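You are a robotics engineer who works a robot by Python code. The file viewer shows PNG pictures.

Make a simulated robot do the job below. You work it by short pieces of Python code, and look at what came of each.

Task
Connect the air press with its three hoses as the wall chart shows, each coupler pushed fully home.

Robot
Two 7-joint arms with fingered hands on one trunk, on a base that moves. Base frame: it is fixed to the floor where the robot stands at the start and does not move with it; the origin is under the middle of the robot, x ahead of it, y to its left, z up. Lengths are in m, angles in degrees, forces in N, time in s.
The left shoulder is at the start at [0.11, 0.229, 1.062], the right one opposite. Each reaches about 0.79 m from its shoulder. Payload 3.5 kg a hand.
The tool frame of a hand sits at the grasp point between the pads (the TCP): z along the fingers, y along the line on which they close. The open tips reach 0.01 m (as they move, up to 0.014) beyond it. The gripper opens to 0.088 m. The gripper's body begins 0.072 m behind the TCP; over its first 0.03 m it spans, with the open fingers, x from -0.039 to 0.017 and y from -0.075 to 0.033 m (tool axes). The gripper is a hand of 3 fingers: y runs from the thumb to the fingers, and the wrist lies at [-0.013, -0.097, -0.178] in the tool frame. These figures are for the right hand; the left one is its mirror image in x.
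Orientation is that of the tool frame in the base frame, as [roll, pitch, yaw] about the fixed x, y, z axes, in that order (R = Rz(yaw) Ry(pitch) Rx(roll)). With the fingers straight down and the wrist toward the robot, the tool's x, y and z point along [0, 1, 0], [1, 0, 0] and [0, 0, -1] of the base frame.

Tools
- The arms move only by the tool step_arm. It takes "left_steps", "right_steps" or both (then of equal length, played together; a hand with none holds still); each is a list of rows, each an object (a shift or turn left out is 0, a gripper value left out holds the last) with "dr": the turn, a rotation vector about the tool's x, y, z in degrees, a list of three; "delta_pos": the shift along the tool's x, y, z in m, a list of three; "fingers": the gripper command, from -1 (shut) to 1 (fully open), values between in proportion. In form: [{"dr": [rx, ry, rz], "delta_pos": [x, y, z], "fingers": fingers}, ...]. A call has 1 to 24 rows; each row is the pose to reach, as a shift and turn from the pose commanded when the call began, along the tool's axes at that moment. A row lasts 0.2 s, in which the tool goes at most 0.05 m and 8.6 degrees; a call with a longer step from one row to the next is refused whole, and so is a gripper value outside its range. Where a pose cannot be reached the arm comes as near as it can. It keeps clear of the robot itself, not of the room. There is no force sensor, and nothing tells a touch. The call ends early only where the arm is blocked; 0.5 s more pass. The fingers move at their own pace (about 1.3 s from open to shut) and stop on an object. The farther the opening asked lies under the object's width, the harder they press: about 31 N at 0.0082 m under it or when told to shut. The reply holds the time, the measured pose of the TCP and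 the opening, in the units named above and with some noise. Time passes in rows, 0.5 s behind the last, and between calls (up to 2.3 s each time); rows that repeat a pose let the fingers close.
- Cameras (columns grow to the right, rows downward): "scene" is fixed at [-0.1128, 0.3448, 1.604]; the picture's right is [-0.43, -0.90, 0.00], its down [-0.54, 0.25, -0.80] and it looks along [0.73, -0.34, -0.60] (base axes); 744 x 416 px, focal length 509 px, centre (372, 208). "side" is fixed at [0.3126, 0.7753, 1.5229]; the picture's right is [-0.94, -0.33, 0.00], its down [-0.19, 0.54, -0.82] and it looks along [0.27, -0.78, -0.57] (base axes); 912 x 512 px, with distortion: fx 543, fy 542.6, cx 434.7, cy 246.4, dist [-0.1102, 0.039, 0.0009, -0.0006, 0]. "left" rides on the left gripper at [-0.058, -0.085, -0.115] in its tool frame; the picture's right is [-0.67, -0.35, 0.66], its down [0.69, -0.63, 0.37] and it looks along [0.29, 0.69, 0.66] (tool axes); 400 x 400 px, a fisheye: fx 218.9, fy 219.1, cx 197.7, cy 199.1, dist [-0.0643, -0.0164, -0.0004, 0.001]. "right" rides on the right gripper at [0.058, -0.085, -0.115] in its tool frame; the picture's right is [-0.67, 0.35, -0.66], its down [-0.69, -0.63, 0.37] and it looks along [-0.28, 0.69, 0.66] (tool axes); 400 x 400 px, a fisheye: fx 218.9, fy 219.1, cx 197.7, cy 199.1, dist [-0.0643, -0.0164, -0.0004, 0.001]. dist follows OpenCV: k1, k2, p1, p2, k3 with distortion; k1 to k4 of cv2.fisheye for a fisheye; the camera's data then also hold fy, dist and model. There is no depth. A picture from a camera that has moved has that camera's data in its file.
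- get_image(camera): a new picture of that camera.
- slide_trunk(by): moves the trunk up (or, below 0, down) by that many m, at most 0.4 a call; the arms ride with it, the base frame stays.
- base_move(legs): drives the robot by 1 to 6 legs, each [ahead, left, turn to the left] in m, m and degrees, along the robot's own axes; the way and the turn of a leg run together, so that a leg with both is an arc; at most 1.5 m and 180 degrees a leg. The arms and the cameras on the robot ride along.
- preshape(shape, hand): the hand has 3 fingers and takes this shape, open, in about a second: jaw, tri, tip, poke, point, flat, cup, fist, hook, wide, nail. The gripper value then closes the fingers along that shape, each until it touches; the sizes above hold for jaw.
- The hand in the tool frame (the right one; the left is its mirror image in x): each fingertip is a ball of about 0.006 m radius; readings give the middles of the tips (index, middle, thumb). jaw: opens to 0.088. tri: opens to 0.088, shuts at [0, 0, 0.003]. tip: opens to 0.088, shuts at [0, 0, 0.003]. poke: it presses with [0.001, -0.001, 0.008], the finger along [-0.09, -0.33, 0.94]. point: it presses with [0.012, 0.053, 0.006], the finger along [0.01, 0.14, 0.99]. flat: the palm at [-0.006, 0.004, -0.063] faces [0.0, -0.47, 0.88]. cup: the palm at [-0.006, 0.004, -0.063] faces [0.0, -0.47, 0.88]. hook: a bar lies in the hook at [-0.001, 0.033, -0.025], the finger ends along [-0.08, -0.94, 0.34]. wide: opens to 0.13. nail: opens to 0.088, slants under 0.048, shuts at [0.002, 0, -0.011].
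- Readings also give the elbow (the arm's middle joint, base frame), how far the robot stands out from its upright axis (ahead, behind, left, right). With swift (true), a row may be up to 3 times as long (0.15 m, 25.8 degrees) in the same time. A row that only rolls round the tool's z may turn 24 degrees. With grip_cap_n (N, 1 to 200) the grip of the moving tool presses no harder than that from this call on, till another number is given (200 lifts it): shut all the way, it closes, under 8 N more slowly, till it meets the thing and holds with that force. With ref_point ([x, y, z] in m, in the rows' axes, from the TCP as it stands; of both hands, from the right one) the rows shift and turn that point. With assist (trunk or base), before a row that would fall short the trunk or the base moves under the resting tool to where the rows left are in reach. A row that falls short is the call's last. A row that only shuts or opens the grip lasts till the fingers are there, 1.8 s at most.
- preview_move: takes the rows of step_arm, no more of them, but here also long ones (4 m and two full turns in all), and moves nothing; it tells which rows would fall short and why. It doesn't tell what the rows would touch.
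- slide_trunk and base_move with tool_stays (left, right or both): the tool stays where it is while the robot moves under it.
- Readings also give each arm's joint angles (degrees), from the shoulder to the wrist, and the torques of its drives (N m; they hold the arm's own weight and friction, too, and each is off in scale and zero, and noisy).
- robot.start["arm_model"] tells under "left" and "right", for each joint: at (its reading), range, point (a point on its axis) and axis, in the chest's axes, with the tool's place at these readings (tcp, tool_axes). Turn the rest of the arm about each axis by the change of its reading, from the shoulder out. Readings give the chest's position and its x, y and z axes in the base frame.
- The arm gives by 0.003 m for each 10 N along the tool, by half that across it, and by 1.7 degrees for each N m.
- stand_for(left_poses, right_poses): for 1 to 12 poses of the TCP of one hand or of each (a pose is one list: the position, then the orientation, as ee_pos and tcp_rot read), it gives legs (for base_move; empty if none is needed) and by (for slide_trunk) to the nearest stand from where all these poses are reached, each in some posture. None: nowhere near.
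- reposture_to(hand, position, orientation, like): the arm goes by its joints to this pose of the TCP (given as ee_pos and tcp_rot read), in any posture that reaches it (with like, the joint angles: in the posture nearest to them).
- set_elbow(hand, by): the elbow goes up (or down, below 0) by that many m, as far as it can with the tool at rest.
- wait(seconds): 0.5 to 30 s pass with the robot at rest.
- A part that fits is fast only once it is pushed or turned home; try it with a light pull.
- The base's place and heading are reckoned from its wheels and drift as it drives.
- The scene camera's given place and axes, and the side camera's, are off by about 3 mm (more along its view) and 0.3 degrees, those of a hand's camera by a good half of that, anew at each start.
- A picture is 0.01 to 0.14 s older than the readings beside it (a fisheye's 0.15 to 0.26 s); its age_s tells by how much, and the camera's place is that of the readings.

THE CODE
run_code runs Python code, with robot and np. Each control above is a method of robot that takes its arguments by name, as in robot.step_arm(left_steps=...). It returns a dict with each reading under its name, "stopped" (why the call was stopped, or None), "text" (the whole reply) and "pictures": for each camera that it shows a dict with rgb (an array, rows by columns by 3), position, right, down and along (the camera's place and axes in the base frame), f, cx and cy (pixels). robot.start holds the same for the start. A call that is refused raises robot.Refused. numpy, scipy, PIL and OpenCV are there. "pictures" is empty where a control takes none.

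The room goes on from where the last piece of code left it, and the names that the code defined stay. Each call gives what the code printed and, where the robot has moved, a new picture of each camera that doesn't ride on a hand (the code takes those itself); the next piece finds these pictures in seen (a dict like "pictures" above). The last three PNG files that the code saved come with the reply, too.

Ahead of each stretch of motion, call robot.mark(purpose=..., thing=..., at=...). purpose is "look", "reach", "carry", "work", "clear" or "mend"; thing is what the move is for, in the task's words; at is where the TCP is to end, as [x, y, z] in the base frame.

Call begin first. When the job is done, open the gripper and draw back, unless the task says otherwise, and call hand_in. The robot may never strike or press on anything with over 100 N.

Request:
begin()

```text
The code runs in /workdir/runs/start0.
t: 0.0
left_ee_pos: [0.4193, 0.2891, 1.3004]
left_tcp_rot: [180.0, 0.1, 90.0]
left_opening: 0.0877
left_shape: jaw
left_fingertips: [[-0.0052, 0.0485, 0.0022], [0.0086, 0.05, 0.0026], [0.0001, -0.0501, 0.001]]
left_joint angles: [162.7, 83.9, -81.2, 84.7, 164.2, -146.2, 96.7]
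left_joint torques: [5.08, -4.19, 3.0, -1.97, -0.21, 0.13, 0.03]
left_elbow: [0.2056, 0.4399, 1.252]
right_ee_pos: [0.4034, -0.0294, 1.2398]
right_tcp_rot: [-179.9, 0.0, 90.0]
right_opening: 0.0874
right_shape: jaw
right_fingertips: [[0.0049, 0.0497, 0.0012], [-0.0091, 0.0503, 0.0029], [0.0005, -0.0498, 0.0018]]
right_joint angles: [164.5, 54.1, -83.7, 92.6, -109.3, 121.6, -147.6]
right_joint torques: [7.7, 2.84, 2.25, -3.81, -0.44, -0.25, 0.06]
right_elbow: [0.2509, -0.3043, 1.3195]
trunk travel left (down, up): [-0.125, 0.33]
robot x, y, heading: [-0.0029, 0.0026, 0.2]
stands out: [0.482, 0.238, 0.507, 0.364]
chest position: [0.0592, 0.0012, 1.038]
chest axes: [[0.9586, -0.0002, -0.2846], [0.0, 1.0, -0.0009], [0.2846, 0.0008, 0.9586]]
at 0 s; pictures: scene, side
```

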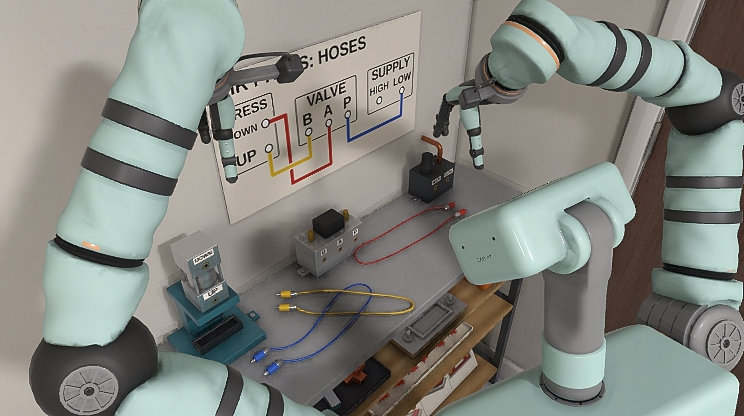

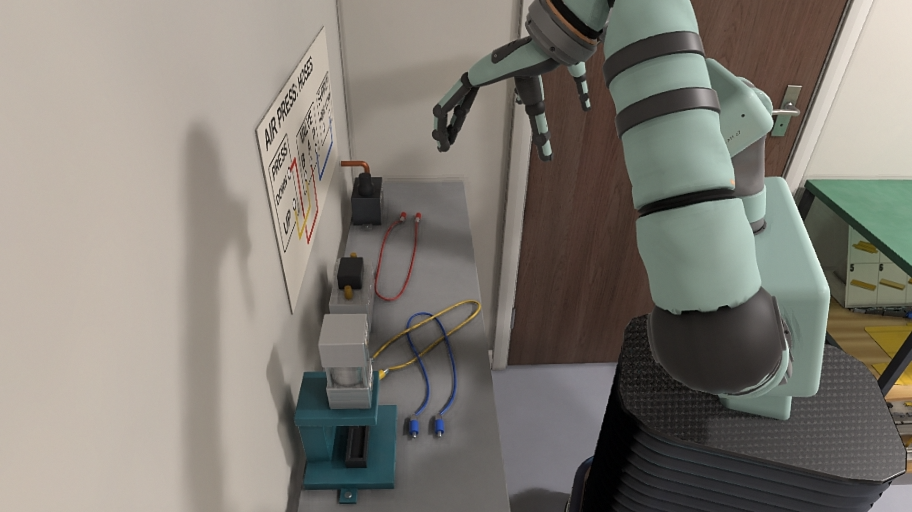

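```python
from PIL import Image
import cv2, json
print(robot.start.keys())
for k,v in robot.start['pictures'].items():
    print(k,{a:(b if a!='rgb' else b.shape) for a,b in v.items()})
print(robot.start['arm_model'])
def save(p,name,crop=None,s=1):
    im=Image.fromarray(p['rgb'] if isinstance(p,dict) else p)
    if crop: im=im.crop(crop)
    im=im.resize((int(im.width*s),int(im.height*s)),Image.LANCZOS)
    im.save(name)
P0=robot.start['pictures']
save(P0['scene'],'a.png',(150,0,520,250),4)
save(P0['scene'],'b.png',(150,170,500,400),4)
save(P0['side'],'c.png',(260,140,540,512),3)
```

```text
dict_keys(['stopped', 'text', 't', 'left_ee_pos', 'left_tcp_rot', 'left_opening', 'left_shape', 'left_fingertips', 'left_joint angles', 'left_joint torques', 'left_elbow', 'right_ee_pos', 'right_tcp_rot', 'right_opening', 'right_shape', 'right_fingertips', 'right_joint angles', 'right_joint torques', 'right_elbow', 'trunk travel left (down, up)', 'robot x, y, heading', 'stands out', 'chest position', 'chest axes', 'pictures', 'arm_model'])
scene {'position': array([-0.1128,  0.3448,  1.604 ]), 'right': array([-0.4256, -0.9049,  0.    ]), 'down': array([-0.5413,  0.2546, -0.8013]), 'along': array([ 0.7251, -0.341 , -0.5982]), 'f': 508.8, 'cx': 372.0, 'cy': 208.0, 'age_s': 0.046, 'rgb': (416, 744, 3)}
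right {'position': array([0.318 , 0.0304, 1.3565]), 'right': array([ 0.3503, -0.6696,  0.655 ]), 'down': array([-0.6302, -0.6858, -0.364 ]), 'along': array([ 0.6929, -0.2853, -0.6622]), 'f': 218.9, 'cx': 197.7, 'cy': 199.1, 'fy': 219.1, 'dist': array([-0.0643, -0.0164, -0.0004,  0.001 ]), 'model': 'fisheye', 'age_s': 0.205, 'rgb': (400, 400, 3)}
left {'position': array([0.3342, 0.2315, 1.4162]), 'right': array([-0.3467, -0.6721, -0.6543]), 'down': array([-0.6306,  0.6834, -0.3679]), 'along': array([ 0.6944,  0.2851, -0.6607]), 'f': 218.9, 'cx': 197.7, 'cy': 199.1, 'fy': 219.1, 'dist': array([-0.0643, -0.0164, -0.0004,  0.001 ]), 'model': 'fisheye', 'age_s': 0.23, 'rgb': (400, 400, 3)}
side {'position': array([0.3126, 0.7753, 1.5229]), 'right': array([-0.945, -0.327,  0.   ]), 'down': array([-0.1865,  0.539 , -0.8214]), 'along': array([ 0.2686, -0.7762, -0.5704]), 'f': 543.0, 'cx': 434.7, 'cy': 246.4, 'fy': 542.6, 'dist': array([-0.1102,  0.039 ,  0.0009, -0.0006,  0.    ]), 'model': 'radial', 'age_s': 0.034, 'rgb': (512, 912, 3)}
{'left': {'at': [162.65, 83.85, -81.22, 84.7, 164.23, -146.2, 96.69], 'range': [[-66.0, 170.0], [-23.0, 147.0], [-147.0, 147.0], [2.0, 144.0], [-164.0, 164.0], [-164.0, 164.0], [-172.0, 172.0]], 'point': [[0.0362, 0.1721, 0.0006], [0.042, 0.228, 0.0379], [0.0525, 0.2971, 0.0951], [0.0804, 0.4397, 0.2505], [0.0956, 0.4112, 0.3408], [0.1214, 0.3003, 0.4983], [0.1657, 0.3003, 0.4658]], 'axis': [[0.0012, -0.9551, -0.2963], [-0.9554, -0.0886, 0.2816], [-0.1158, -0.765, -0.6336], [0.9857, -0.0098, -0.1683], [-0.1327, 0.5706, -0.8104], [-0.9123, 0.1003, -0.3972], [-0.806, -0.0004, 0.5919]], 'slides': [False, False, False, False, False, False, False], 'tcp': [0.2653, 0.2877, 0.3559], 'tool_axes': [[-0.0006, 1.0, -0.0001], [0.9578, 0.0006, 0.2875], [0.2875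, 0.0001, -0.9578]]}, 'right': {'at': [164.46, 54.15, -83.71, 92.58, -109.3, 121.62, -147.62], 'range': [[-66.0, 170.0], [-23.0, 147.0], [-147.0, 147.0], [2.0, 144.0], [-164.0, 164.0], [-164.0, 164.0], [-172.0, 172.0]], 'point': [[0.0363, -0.1739, 0.0003], [0.0415, -0.2298, 0.0376], [0.0606, -0.2612, 0.1202], [0.1066, -0.3074, 0.3227], [0.1168, -0.2291, 0.3772], [0.1253, -0.044, 0.4361], [0.1695, -0.0439, 0.4034]], 'axis': [[-0.0007, -0.9556, 0.2947], [0.9643, -0.0787, -0.2528], [0.2111, -0.3476, 0.9136], [-0.976, -0.0241, 0.2163], [0.0436, 0.952, 0.3029], [0.1268, 0.7324, -0.669], [0.8051, 0.0017, -0.5931]], 'slides': [False, False, False, False, False, False, False], 'tcp': [0.2689, -0.031, 0.2934], 'tool_axes': [[-0.0011, 1.0, 0.0014], [0.9582, 0.0007, 0.286], [0.286, 0.0016, -0.9582]]}}
at 0 s; pictures: a.png, b.png, c.png
```

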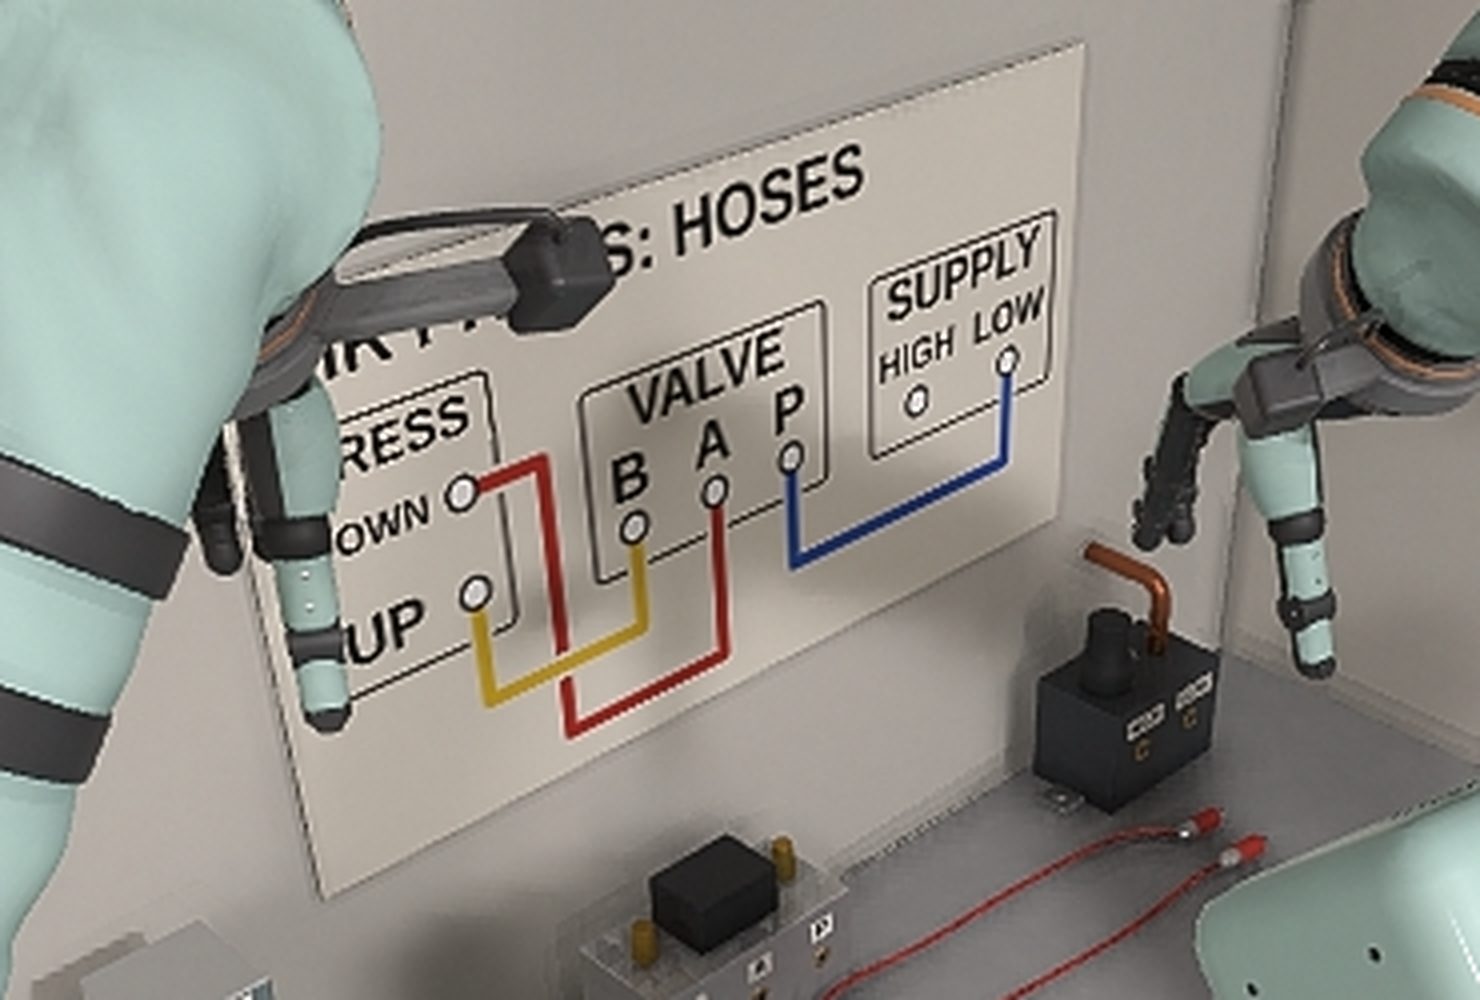

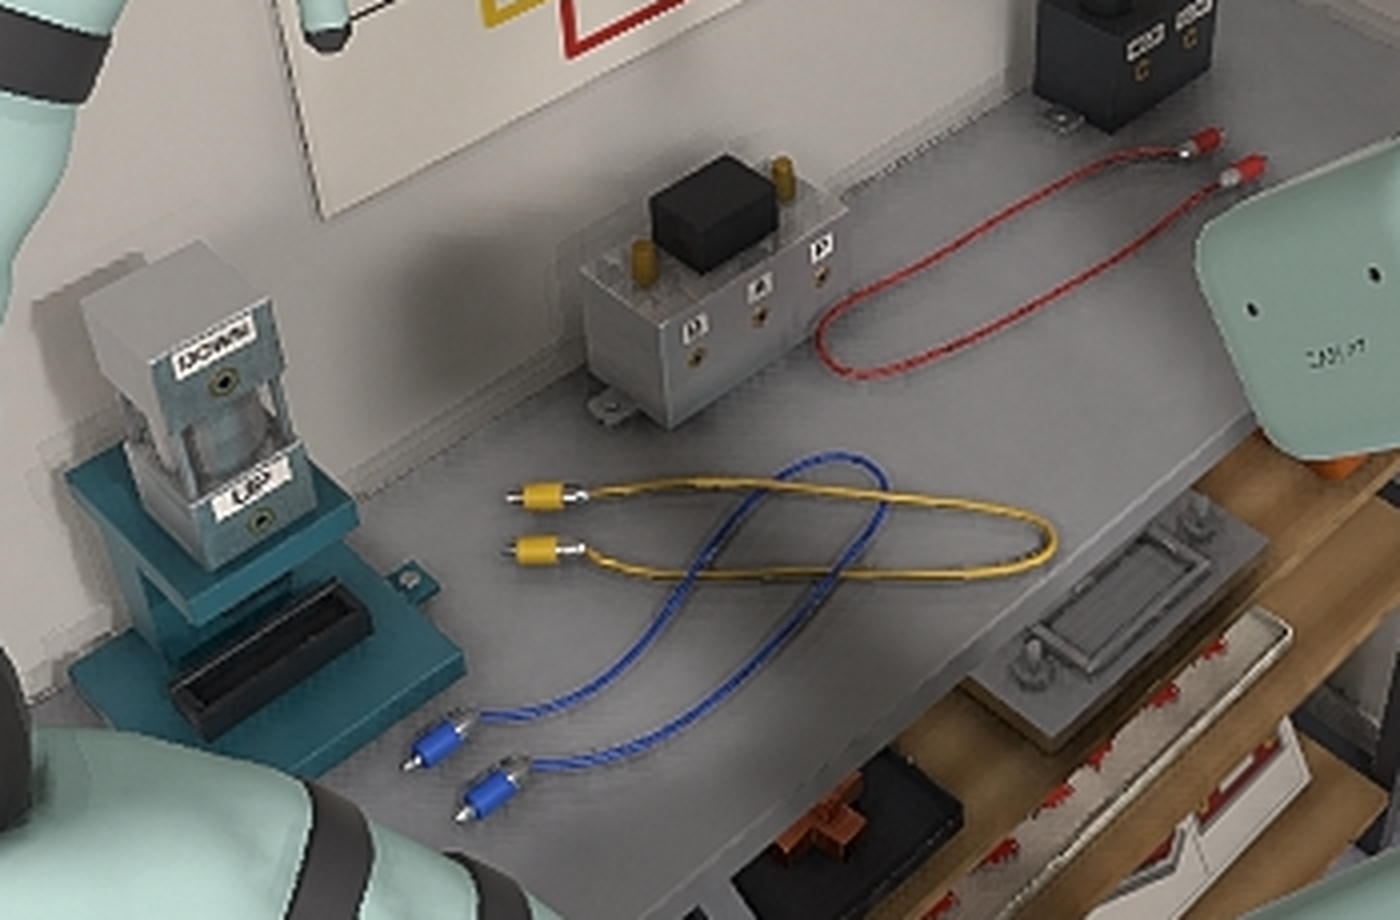

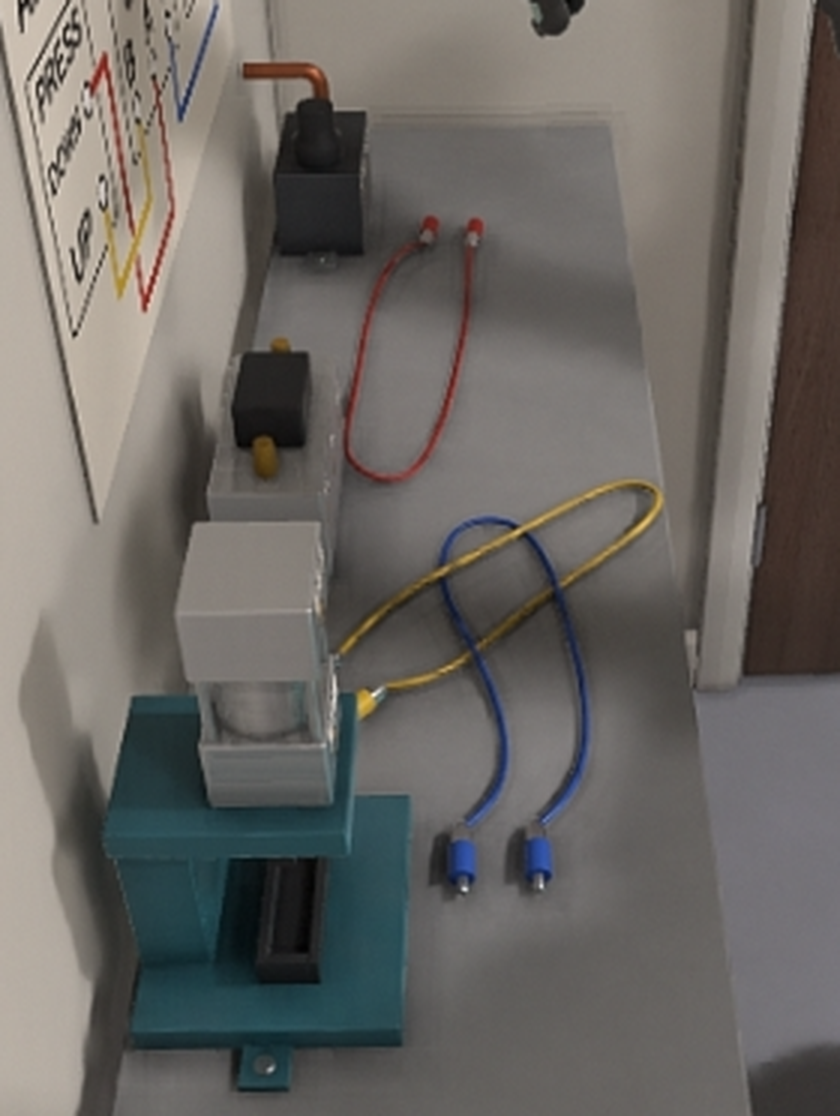

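```python
save(P0['left'],'a.png',None,3)
save(P0['right'],'b.png',None,3)
save(P0['scene'],'c.png',(260,270,430,345),9)
r=robot.get_image(camera='scene'); print(r.keys(), r['text'])
```

```text
dict_keys(['stopped', 'text', 'taken', 'pictures']) taken
at 0 s; pictures: a.png, b.png, c.png
```

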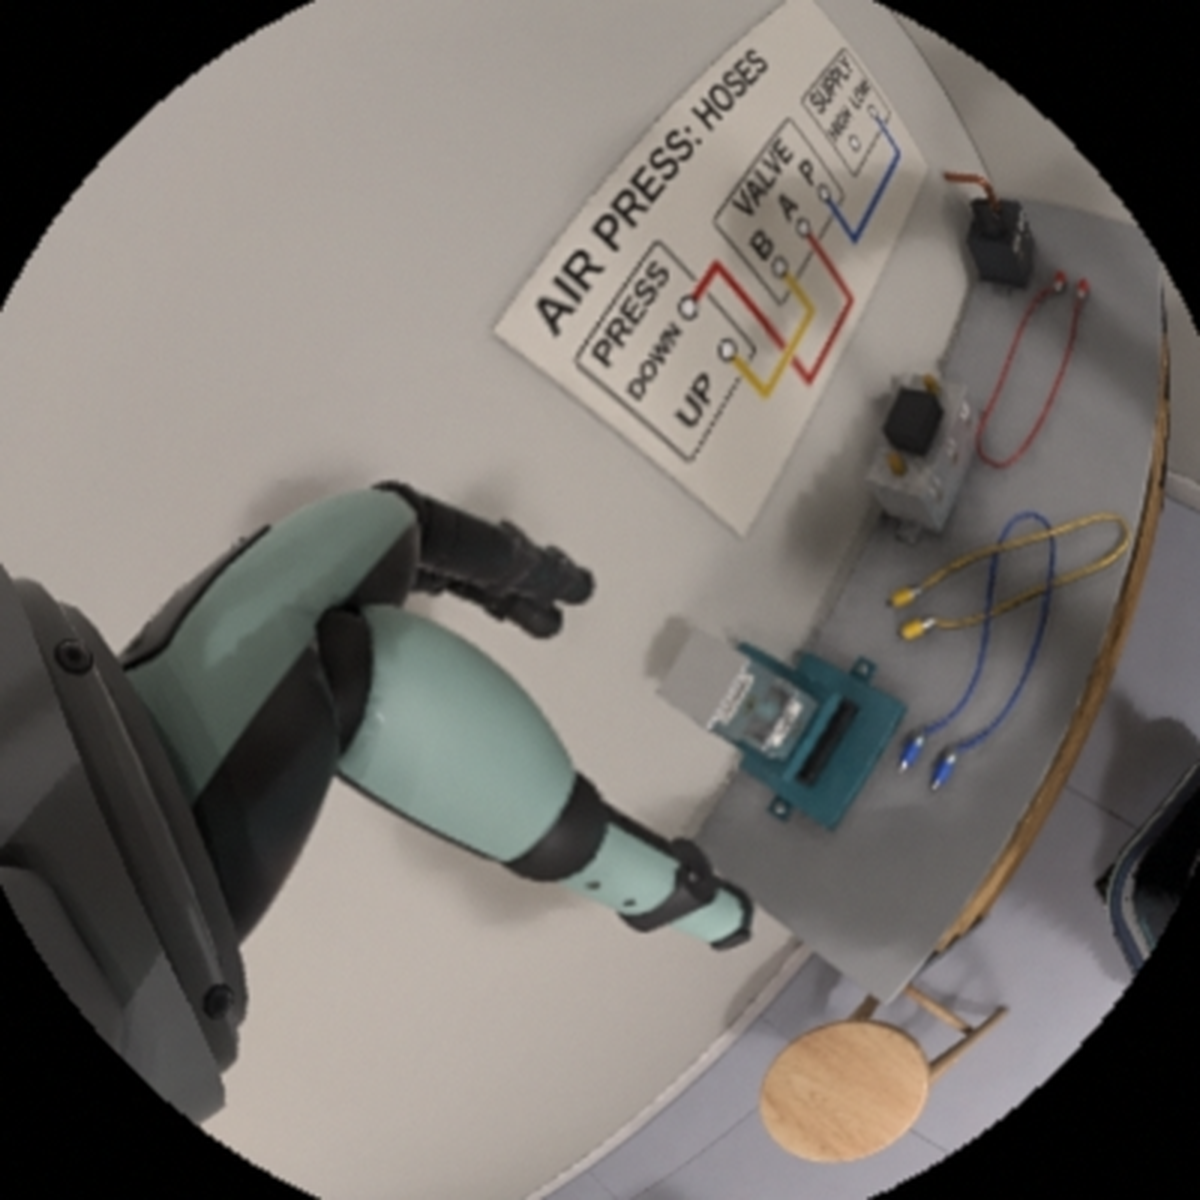

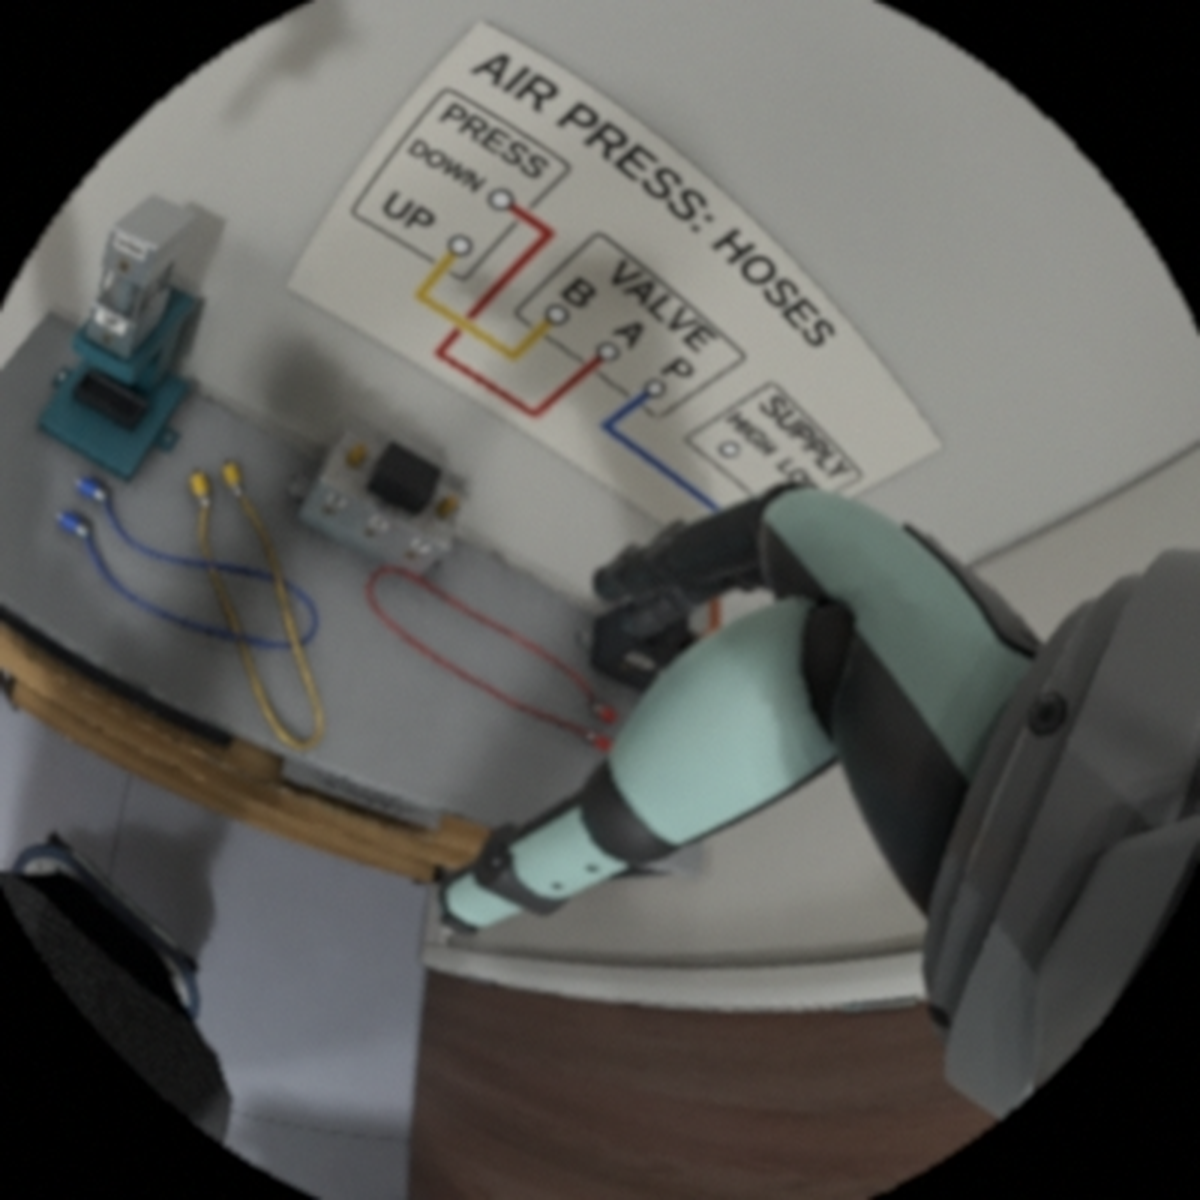

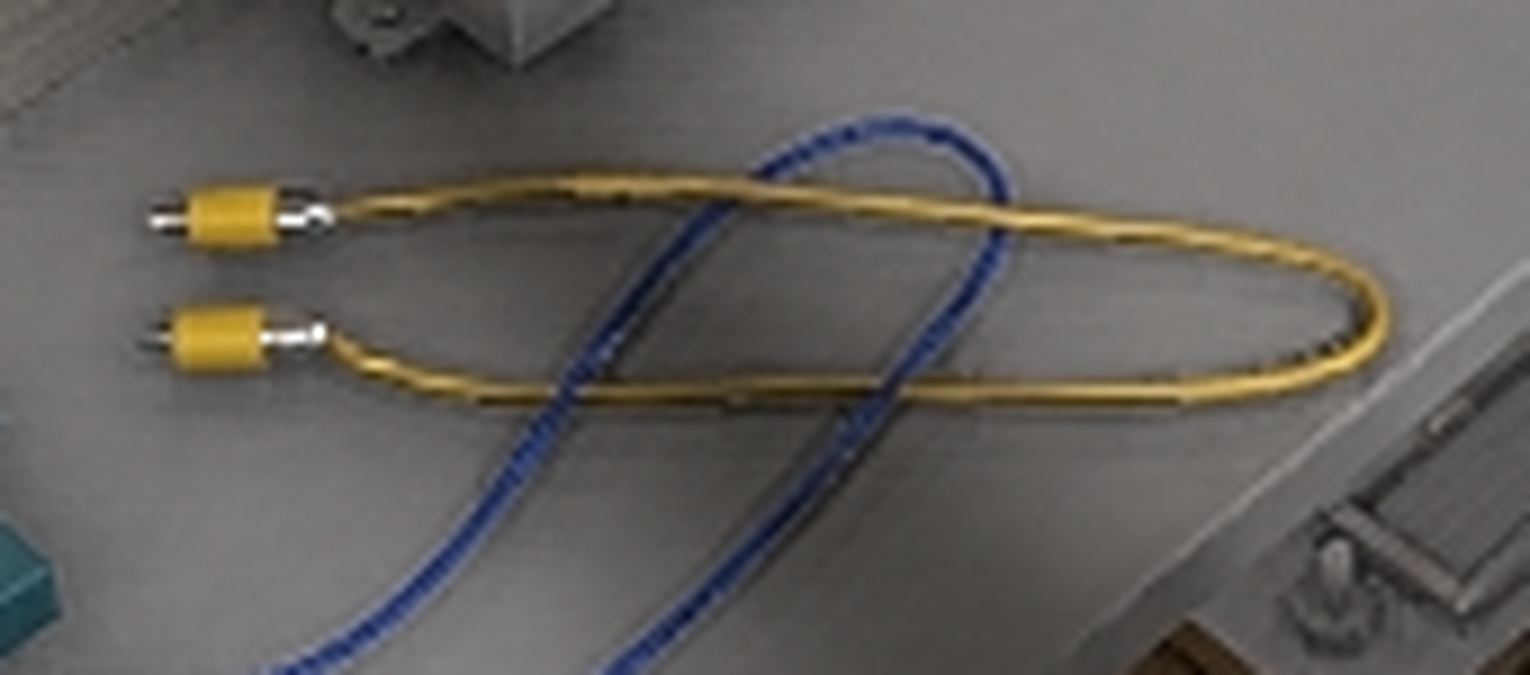

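```python
from scipy.spatial.transform import Rotation as Rot
from scipy.optimize import least_squares
np.set_printoptions(precision=4,suppress=True,linewidth=160)
def camR(c):
    M=np.array([c['right'],c['down'],c['along']],float)
    U,_,Vt=np.linalg.svd(M); return U@Vt
def proj(c,X):
    X=np.atleast_2d(np.array(X,float)); Q=(X-c['position'])@camR(c).T
    f=c['f']; fy=c.get('fy',f); m=c.get('model')
    if m=='fisheye':
        r=np.hypot(Q[:,0],Q[:,1]); th=np.arctan2(r,Q[:,2]); k=c['dist']
        td=th*(1+k[0]*th**2+k[1]*th**4+k[2]*th**6+k[3]*th**8)
        x=Q[:,0]/np.maximum(r,1e-12)*td; y=Q[:,1]/np.maximum(r,1e-12)*td
    else:
        x=Q[:,0]/Q[:,2]; y=Q[:,1]/Q[:,2]
        if m=='radial':
            k1,k2,p1,p2,k3=c['dist']; r2=x*x+y*y; d=1+k1*r2+k2*r2**2+k3*r2**3
            x,y=x*d+2*p1*x*y+p2*(r2+2*x*x), y*d+p1*(r2+2*y*y)+2*p2*x*y
    return np.stack([c['cx']+f*x,c['cy']+fy*y],1)
def ray(c,uv):
    f=c['f']; fy=c.get('fy',f); m=c.get('model')
    x=(uv[0]-c['cx'])/f; y=(uv[1]-c['cy'])/fy
    if m=='fisheye':
        td=np.hypot(x,y); th=td; k=c['dist']
        for _ in range(50): th=td/(1+k[0]*th**2+k[1]*th**4+k[2]*th**6+k[3]*th**8)
        d=np.array([x/td*np.sin(th),y/td*np.sin(th),np.cos(th)])
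    else:
        if m=='radial':
            k1,k2,p1,p2,k3=c['dist']; x0,y0=x,y
            for _ in range(50):
                r2=x*x+y*y; dd=1+k1*r2+k2*r2**2+k3*r2**3
                x,y=(x0-2*p1*x*y-p2*(r2+2*x*x))/dd,(y0-p1*(r2+2*y*y)-2*p2*x*y)/dd
        d=np.array([x,y,1.]); d/=np.linalg.norm(d)
    return camR(c).T@d
def tri(obs):
    A=np.zeros((3,3)); b=np.zeros(3)
    for c,uv in obs:
        d=ray(c,uv); M=np.eye(3)-np.outer(d,d); A+=M; b+=M@c['position']
    X=np.linalg.solve(A,b)
    X=least_squares(lambda X:np.concatenate([proj(c,X)[0]-uv for c,uv in obs]),X).x
    return X,[ (proj(c,X)[0]-uv).round(1).tolist() for c,uv in obs]
def onplane(c,uv,ax,val):
    d=ray(c,uv); t=(val-c['position'][ax])/d[ax]; return c['position']+t*d
def avg(cam,n=8):
    ps=[robot.get_image(camera=cam)['pictures'][cam] for _ in range(n)]
    p=dict(ps[-1]); p['rgb']=np.mean([q['rgb'].astype(float) for q in ps],0).round().astype(np.uint8)
    for k in ['position','right','down','along']: p[k]=np.mean([q[k] for q in ps],0)
    p['sd']=np.std([q['position'] for q in ps],0)
    return p
from PIL import ImageDraw
def zoom(p,box,s,pts=None,gain=1.0,step=10,gamma=1.0):
    # pixel centres at integer coordinates
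    x0,y0,x1,y1=[int(v) for v in box]
    a=(np.clip((p['rgb']/255.)**gamma*gain,0,1)*255).astype(np.uint8)
    im=Image.fromarray(a).crop((x0,y0,x1,y1)).resize(((x1-x0)*s,(y1-y0)*s),Image.BICUBIC)
    d=ImageDraw.Draw(im)
    for x in range((x0//step+1)*step,x1,step):
        u=(x-x0+.5)*s; d.line([u,0,u,8],fill=(255,255,0)); d.text((u+2,8),str(x),fill=(255,255,0))
    for y in range((y0//step+1)*step,y1,step):
        v=(y-y0+.5)*s; d.line([0,v,8,v],fill=(255,255,0)); d.text((10,v-5),str(y),fill=(255,255,0))
    if pts is not None:
        for q in pts:
            u=(q[0]-x0+.5)*s; v=(q[1]-y0+.5)*s
            d.ellipse([u-2,v-2,u+2,v+2],fill=(0,255,0))
    return im
A0={k:avg(k,12) for k in ['scene','side','left','right']}
for k in A0: print(k,A0[k]['position'],A0[k]['sd'])
zoom(A0['scene'],(160,220,320,390),8).save('a.png')
zoom(A0['scene'],(285,130,475,290),8).save('b.png')
zoom(A0['side'],(285,300,465,510),6).save('c.png')
```

```text
scene [-0.1128  0.3448  1.604 ] [0. 0. 0.]
side [0.3126 0.7753 1.5229] [0. 0. 0.]
left [0.3342 0.2315 1.4162] [0. 0. 0.]
right [0.318  0.0304 1.3565] [0. 0. 0.]
at 0 s; pictures: a.png, b.png, c.png
```

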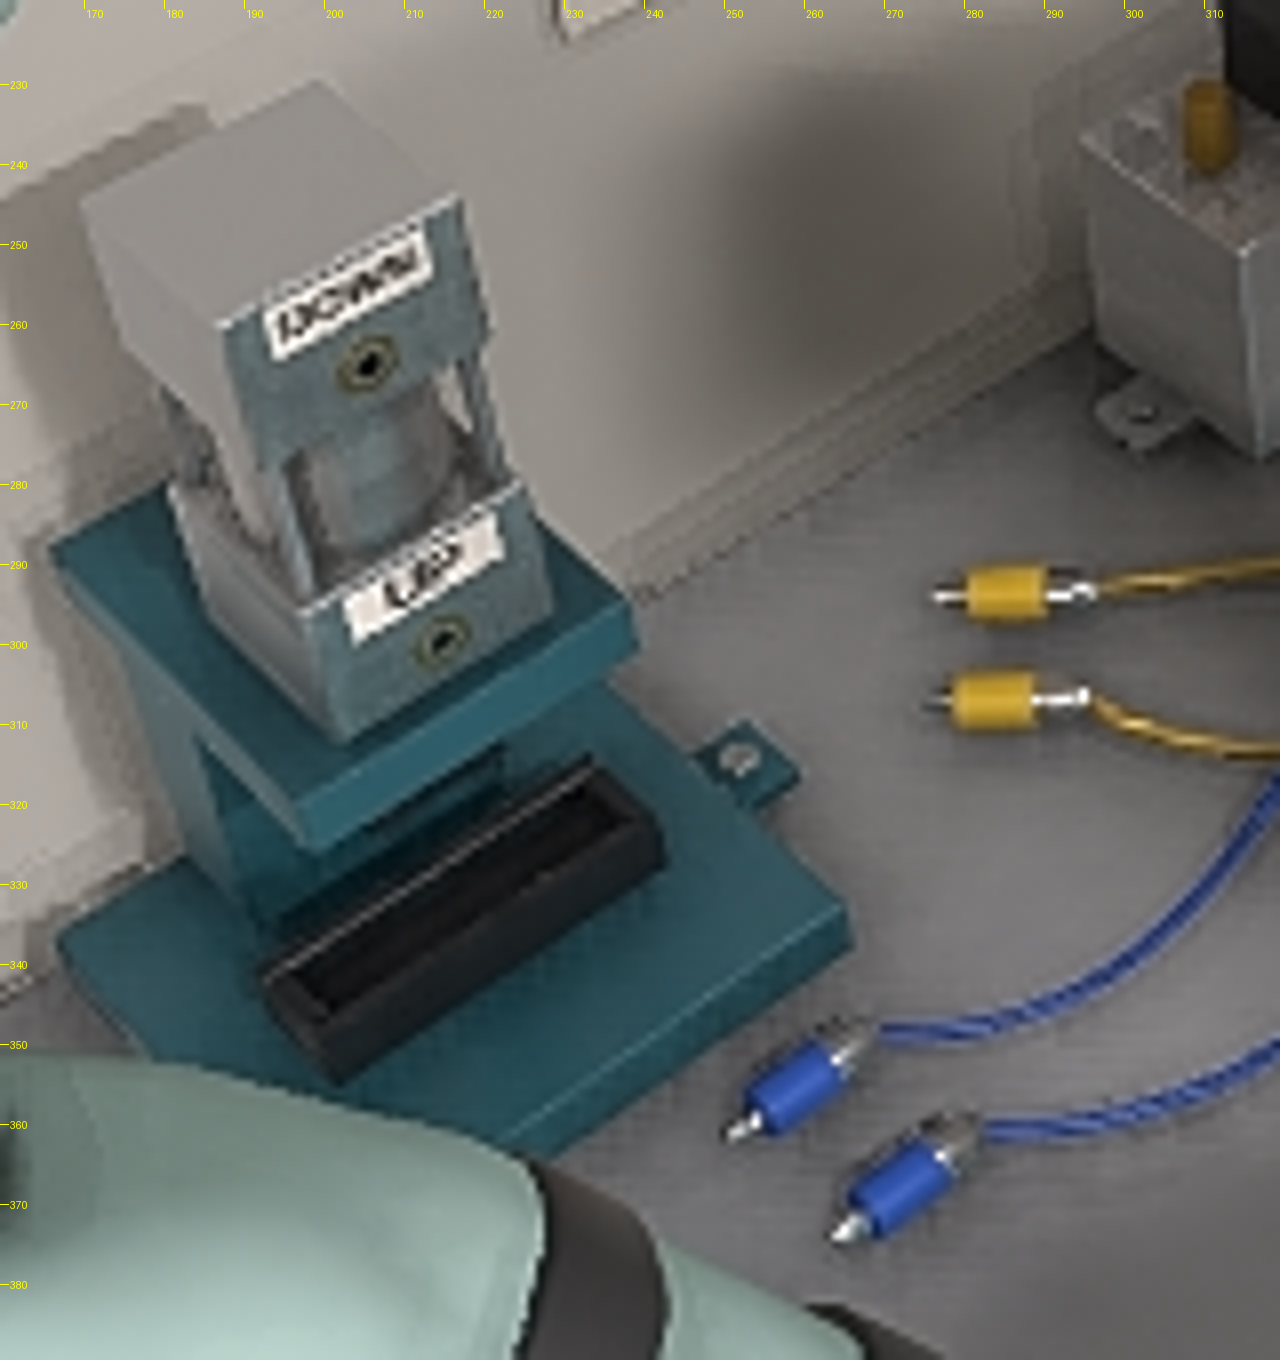

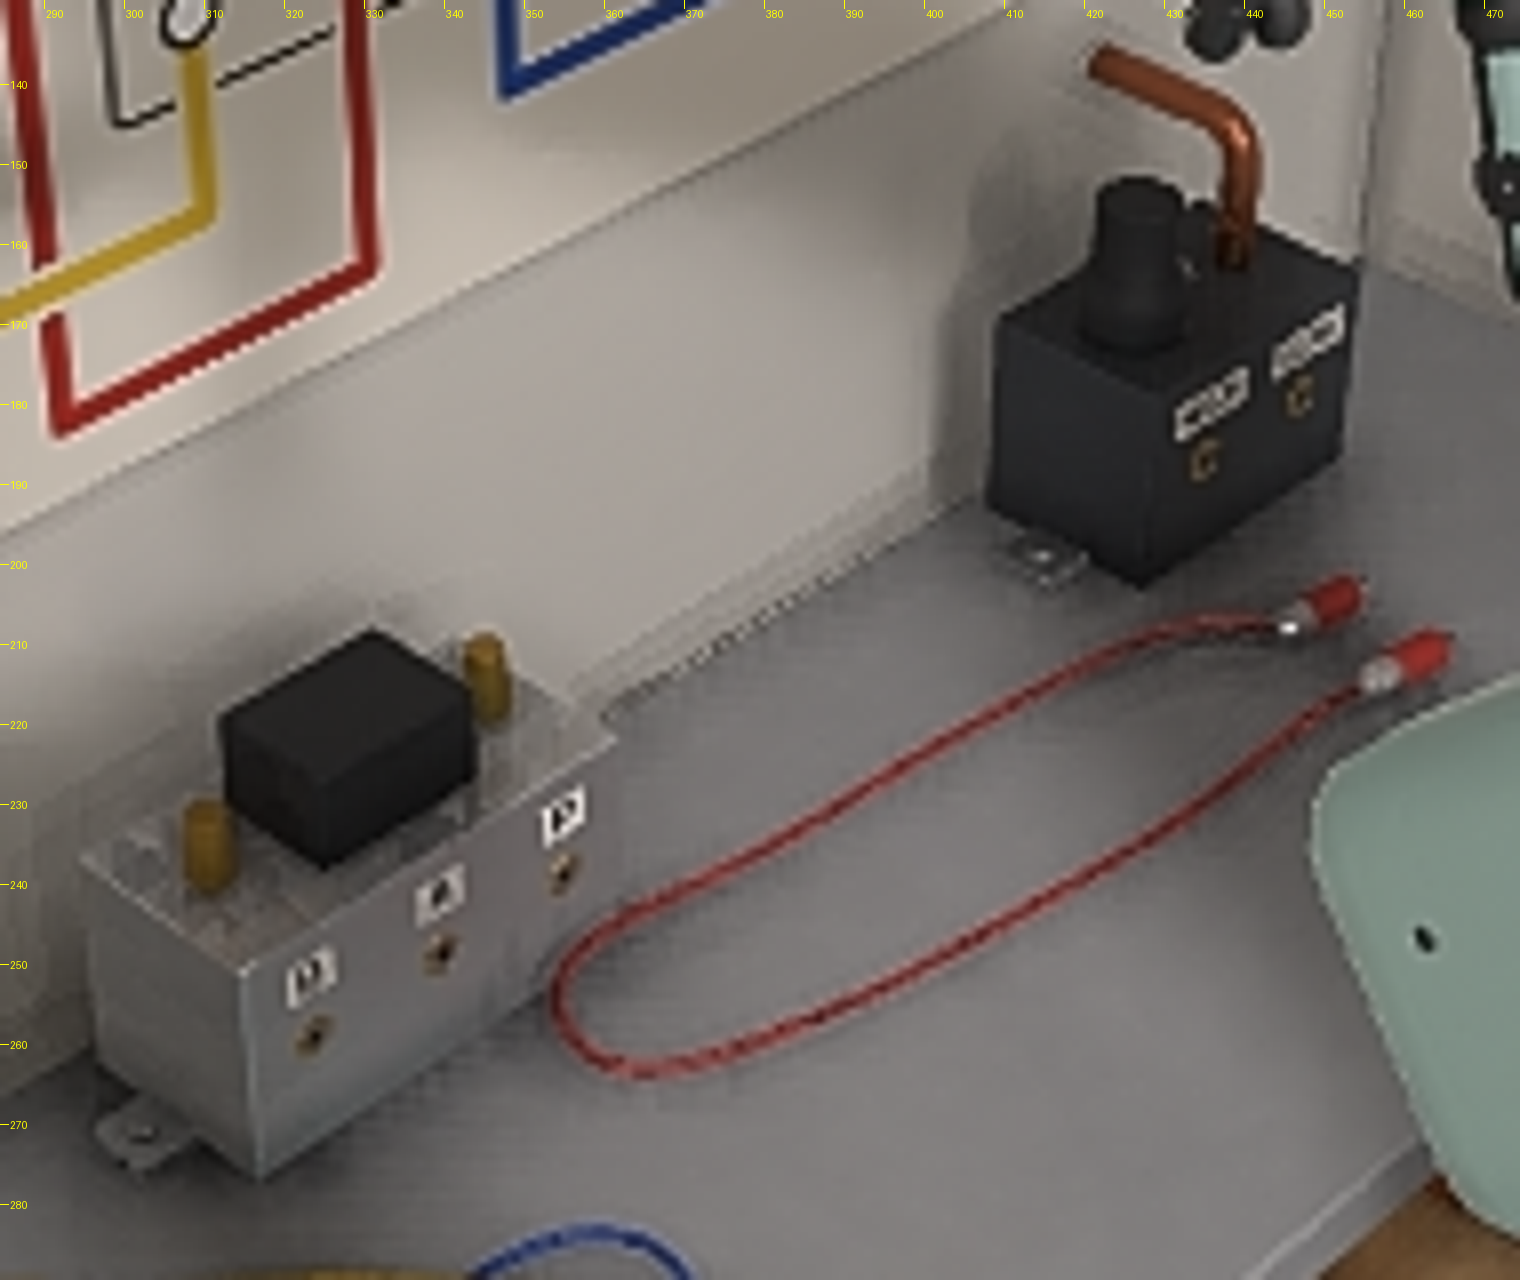

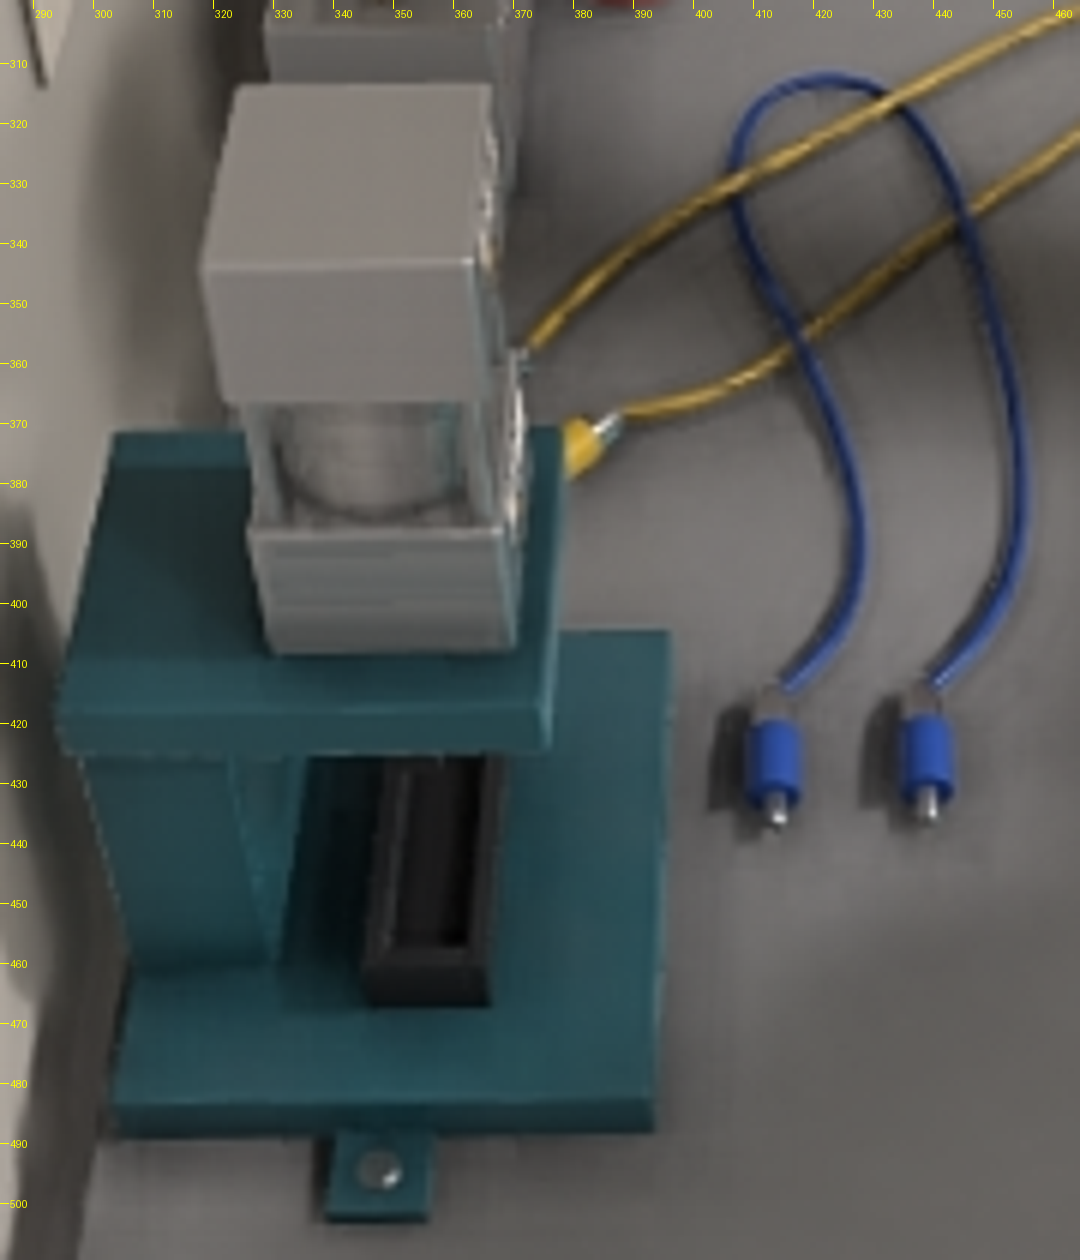

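```python
zoom(A0['side'],(320,150,490,320),8,gamma=0.8).save('a.png')
zoom(A0['left'],(205,160,385,290),8,gamma=0.8).save('b.png')
zoom(A0['right'],(5,55,215,260),7,gamma=0.8).save('c.png')
```

```text
at 0 s; pictures: a.png, b.png, c.png
```

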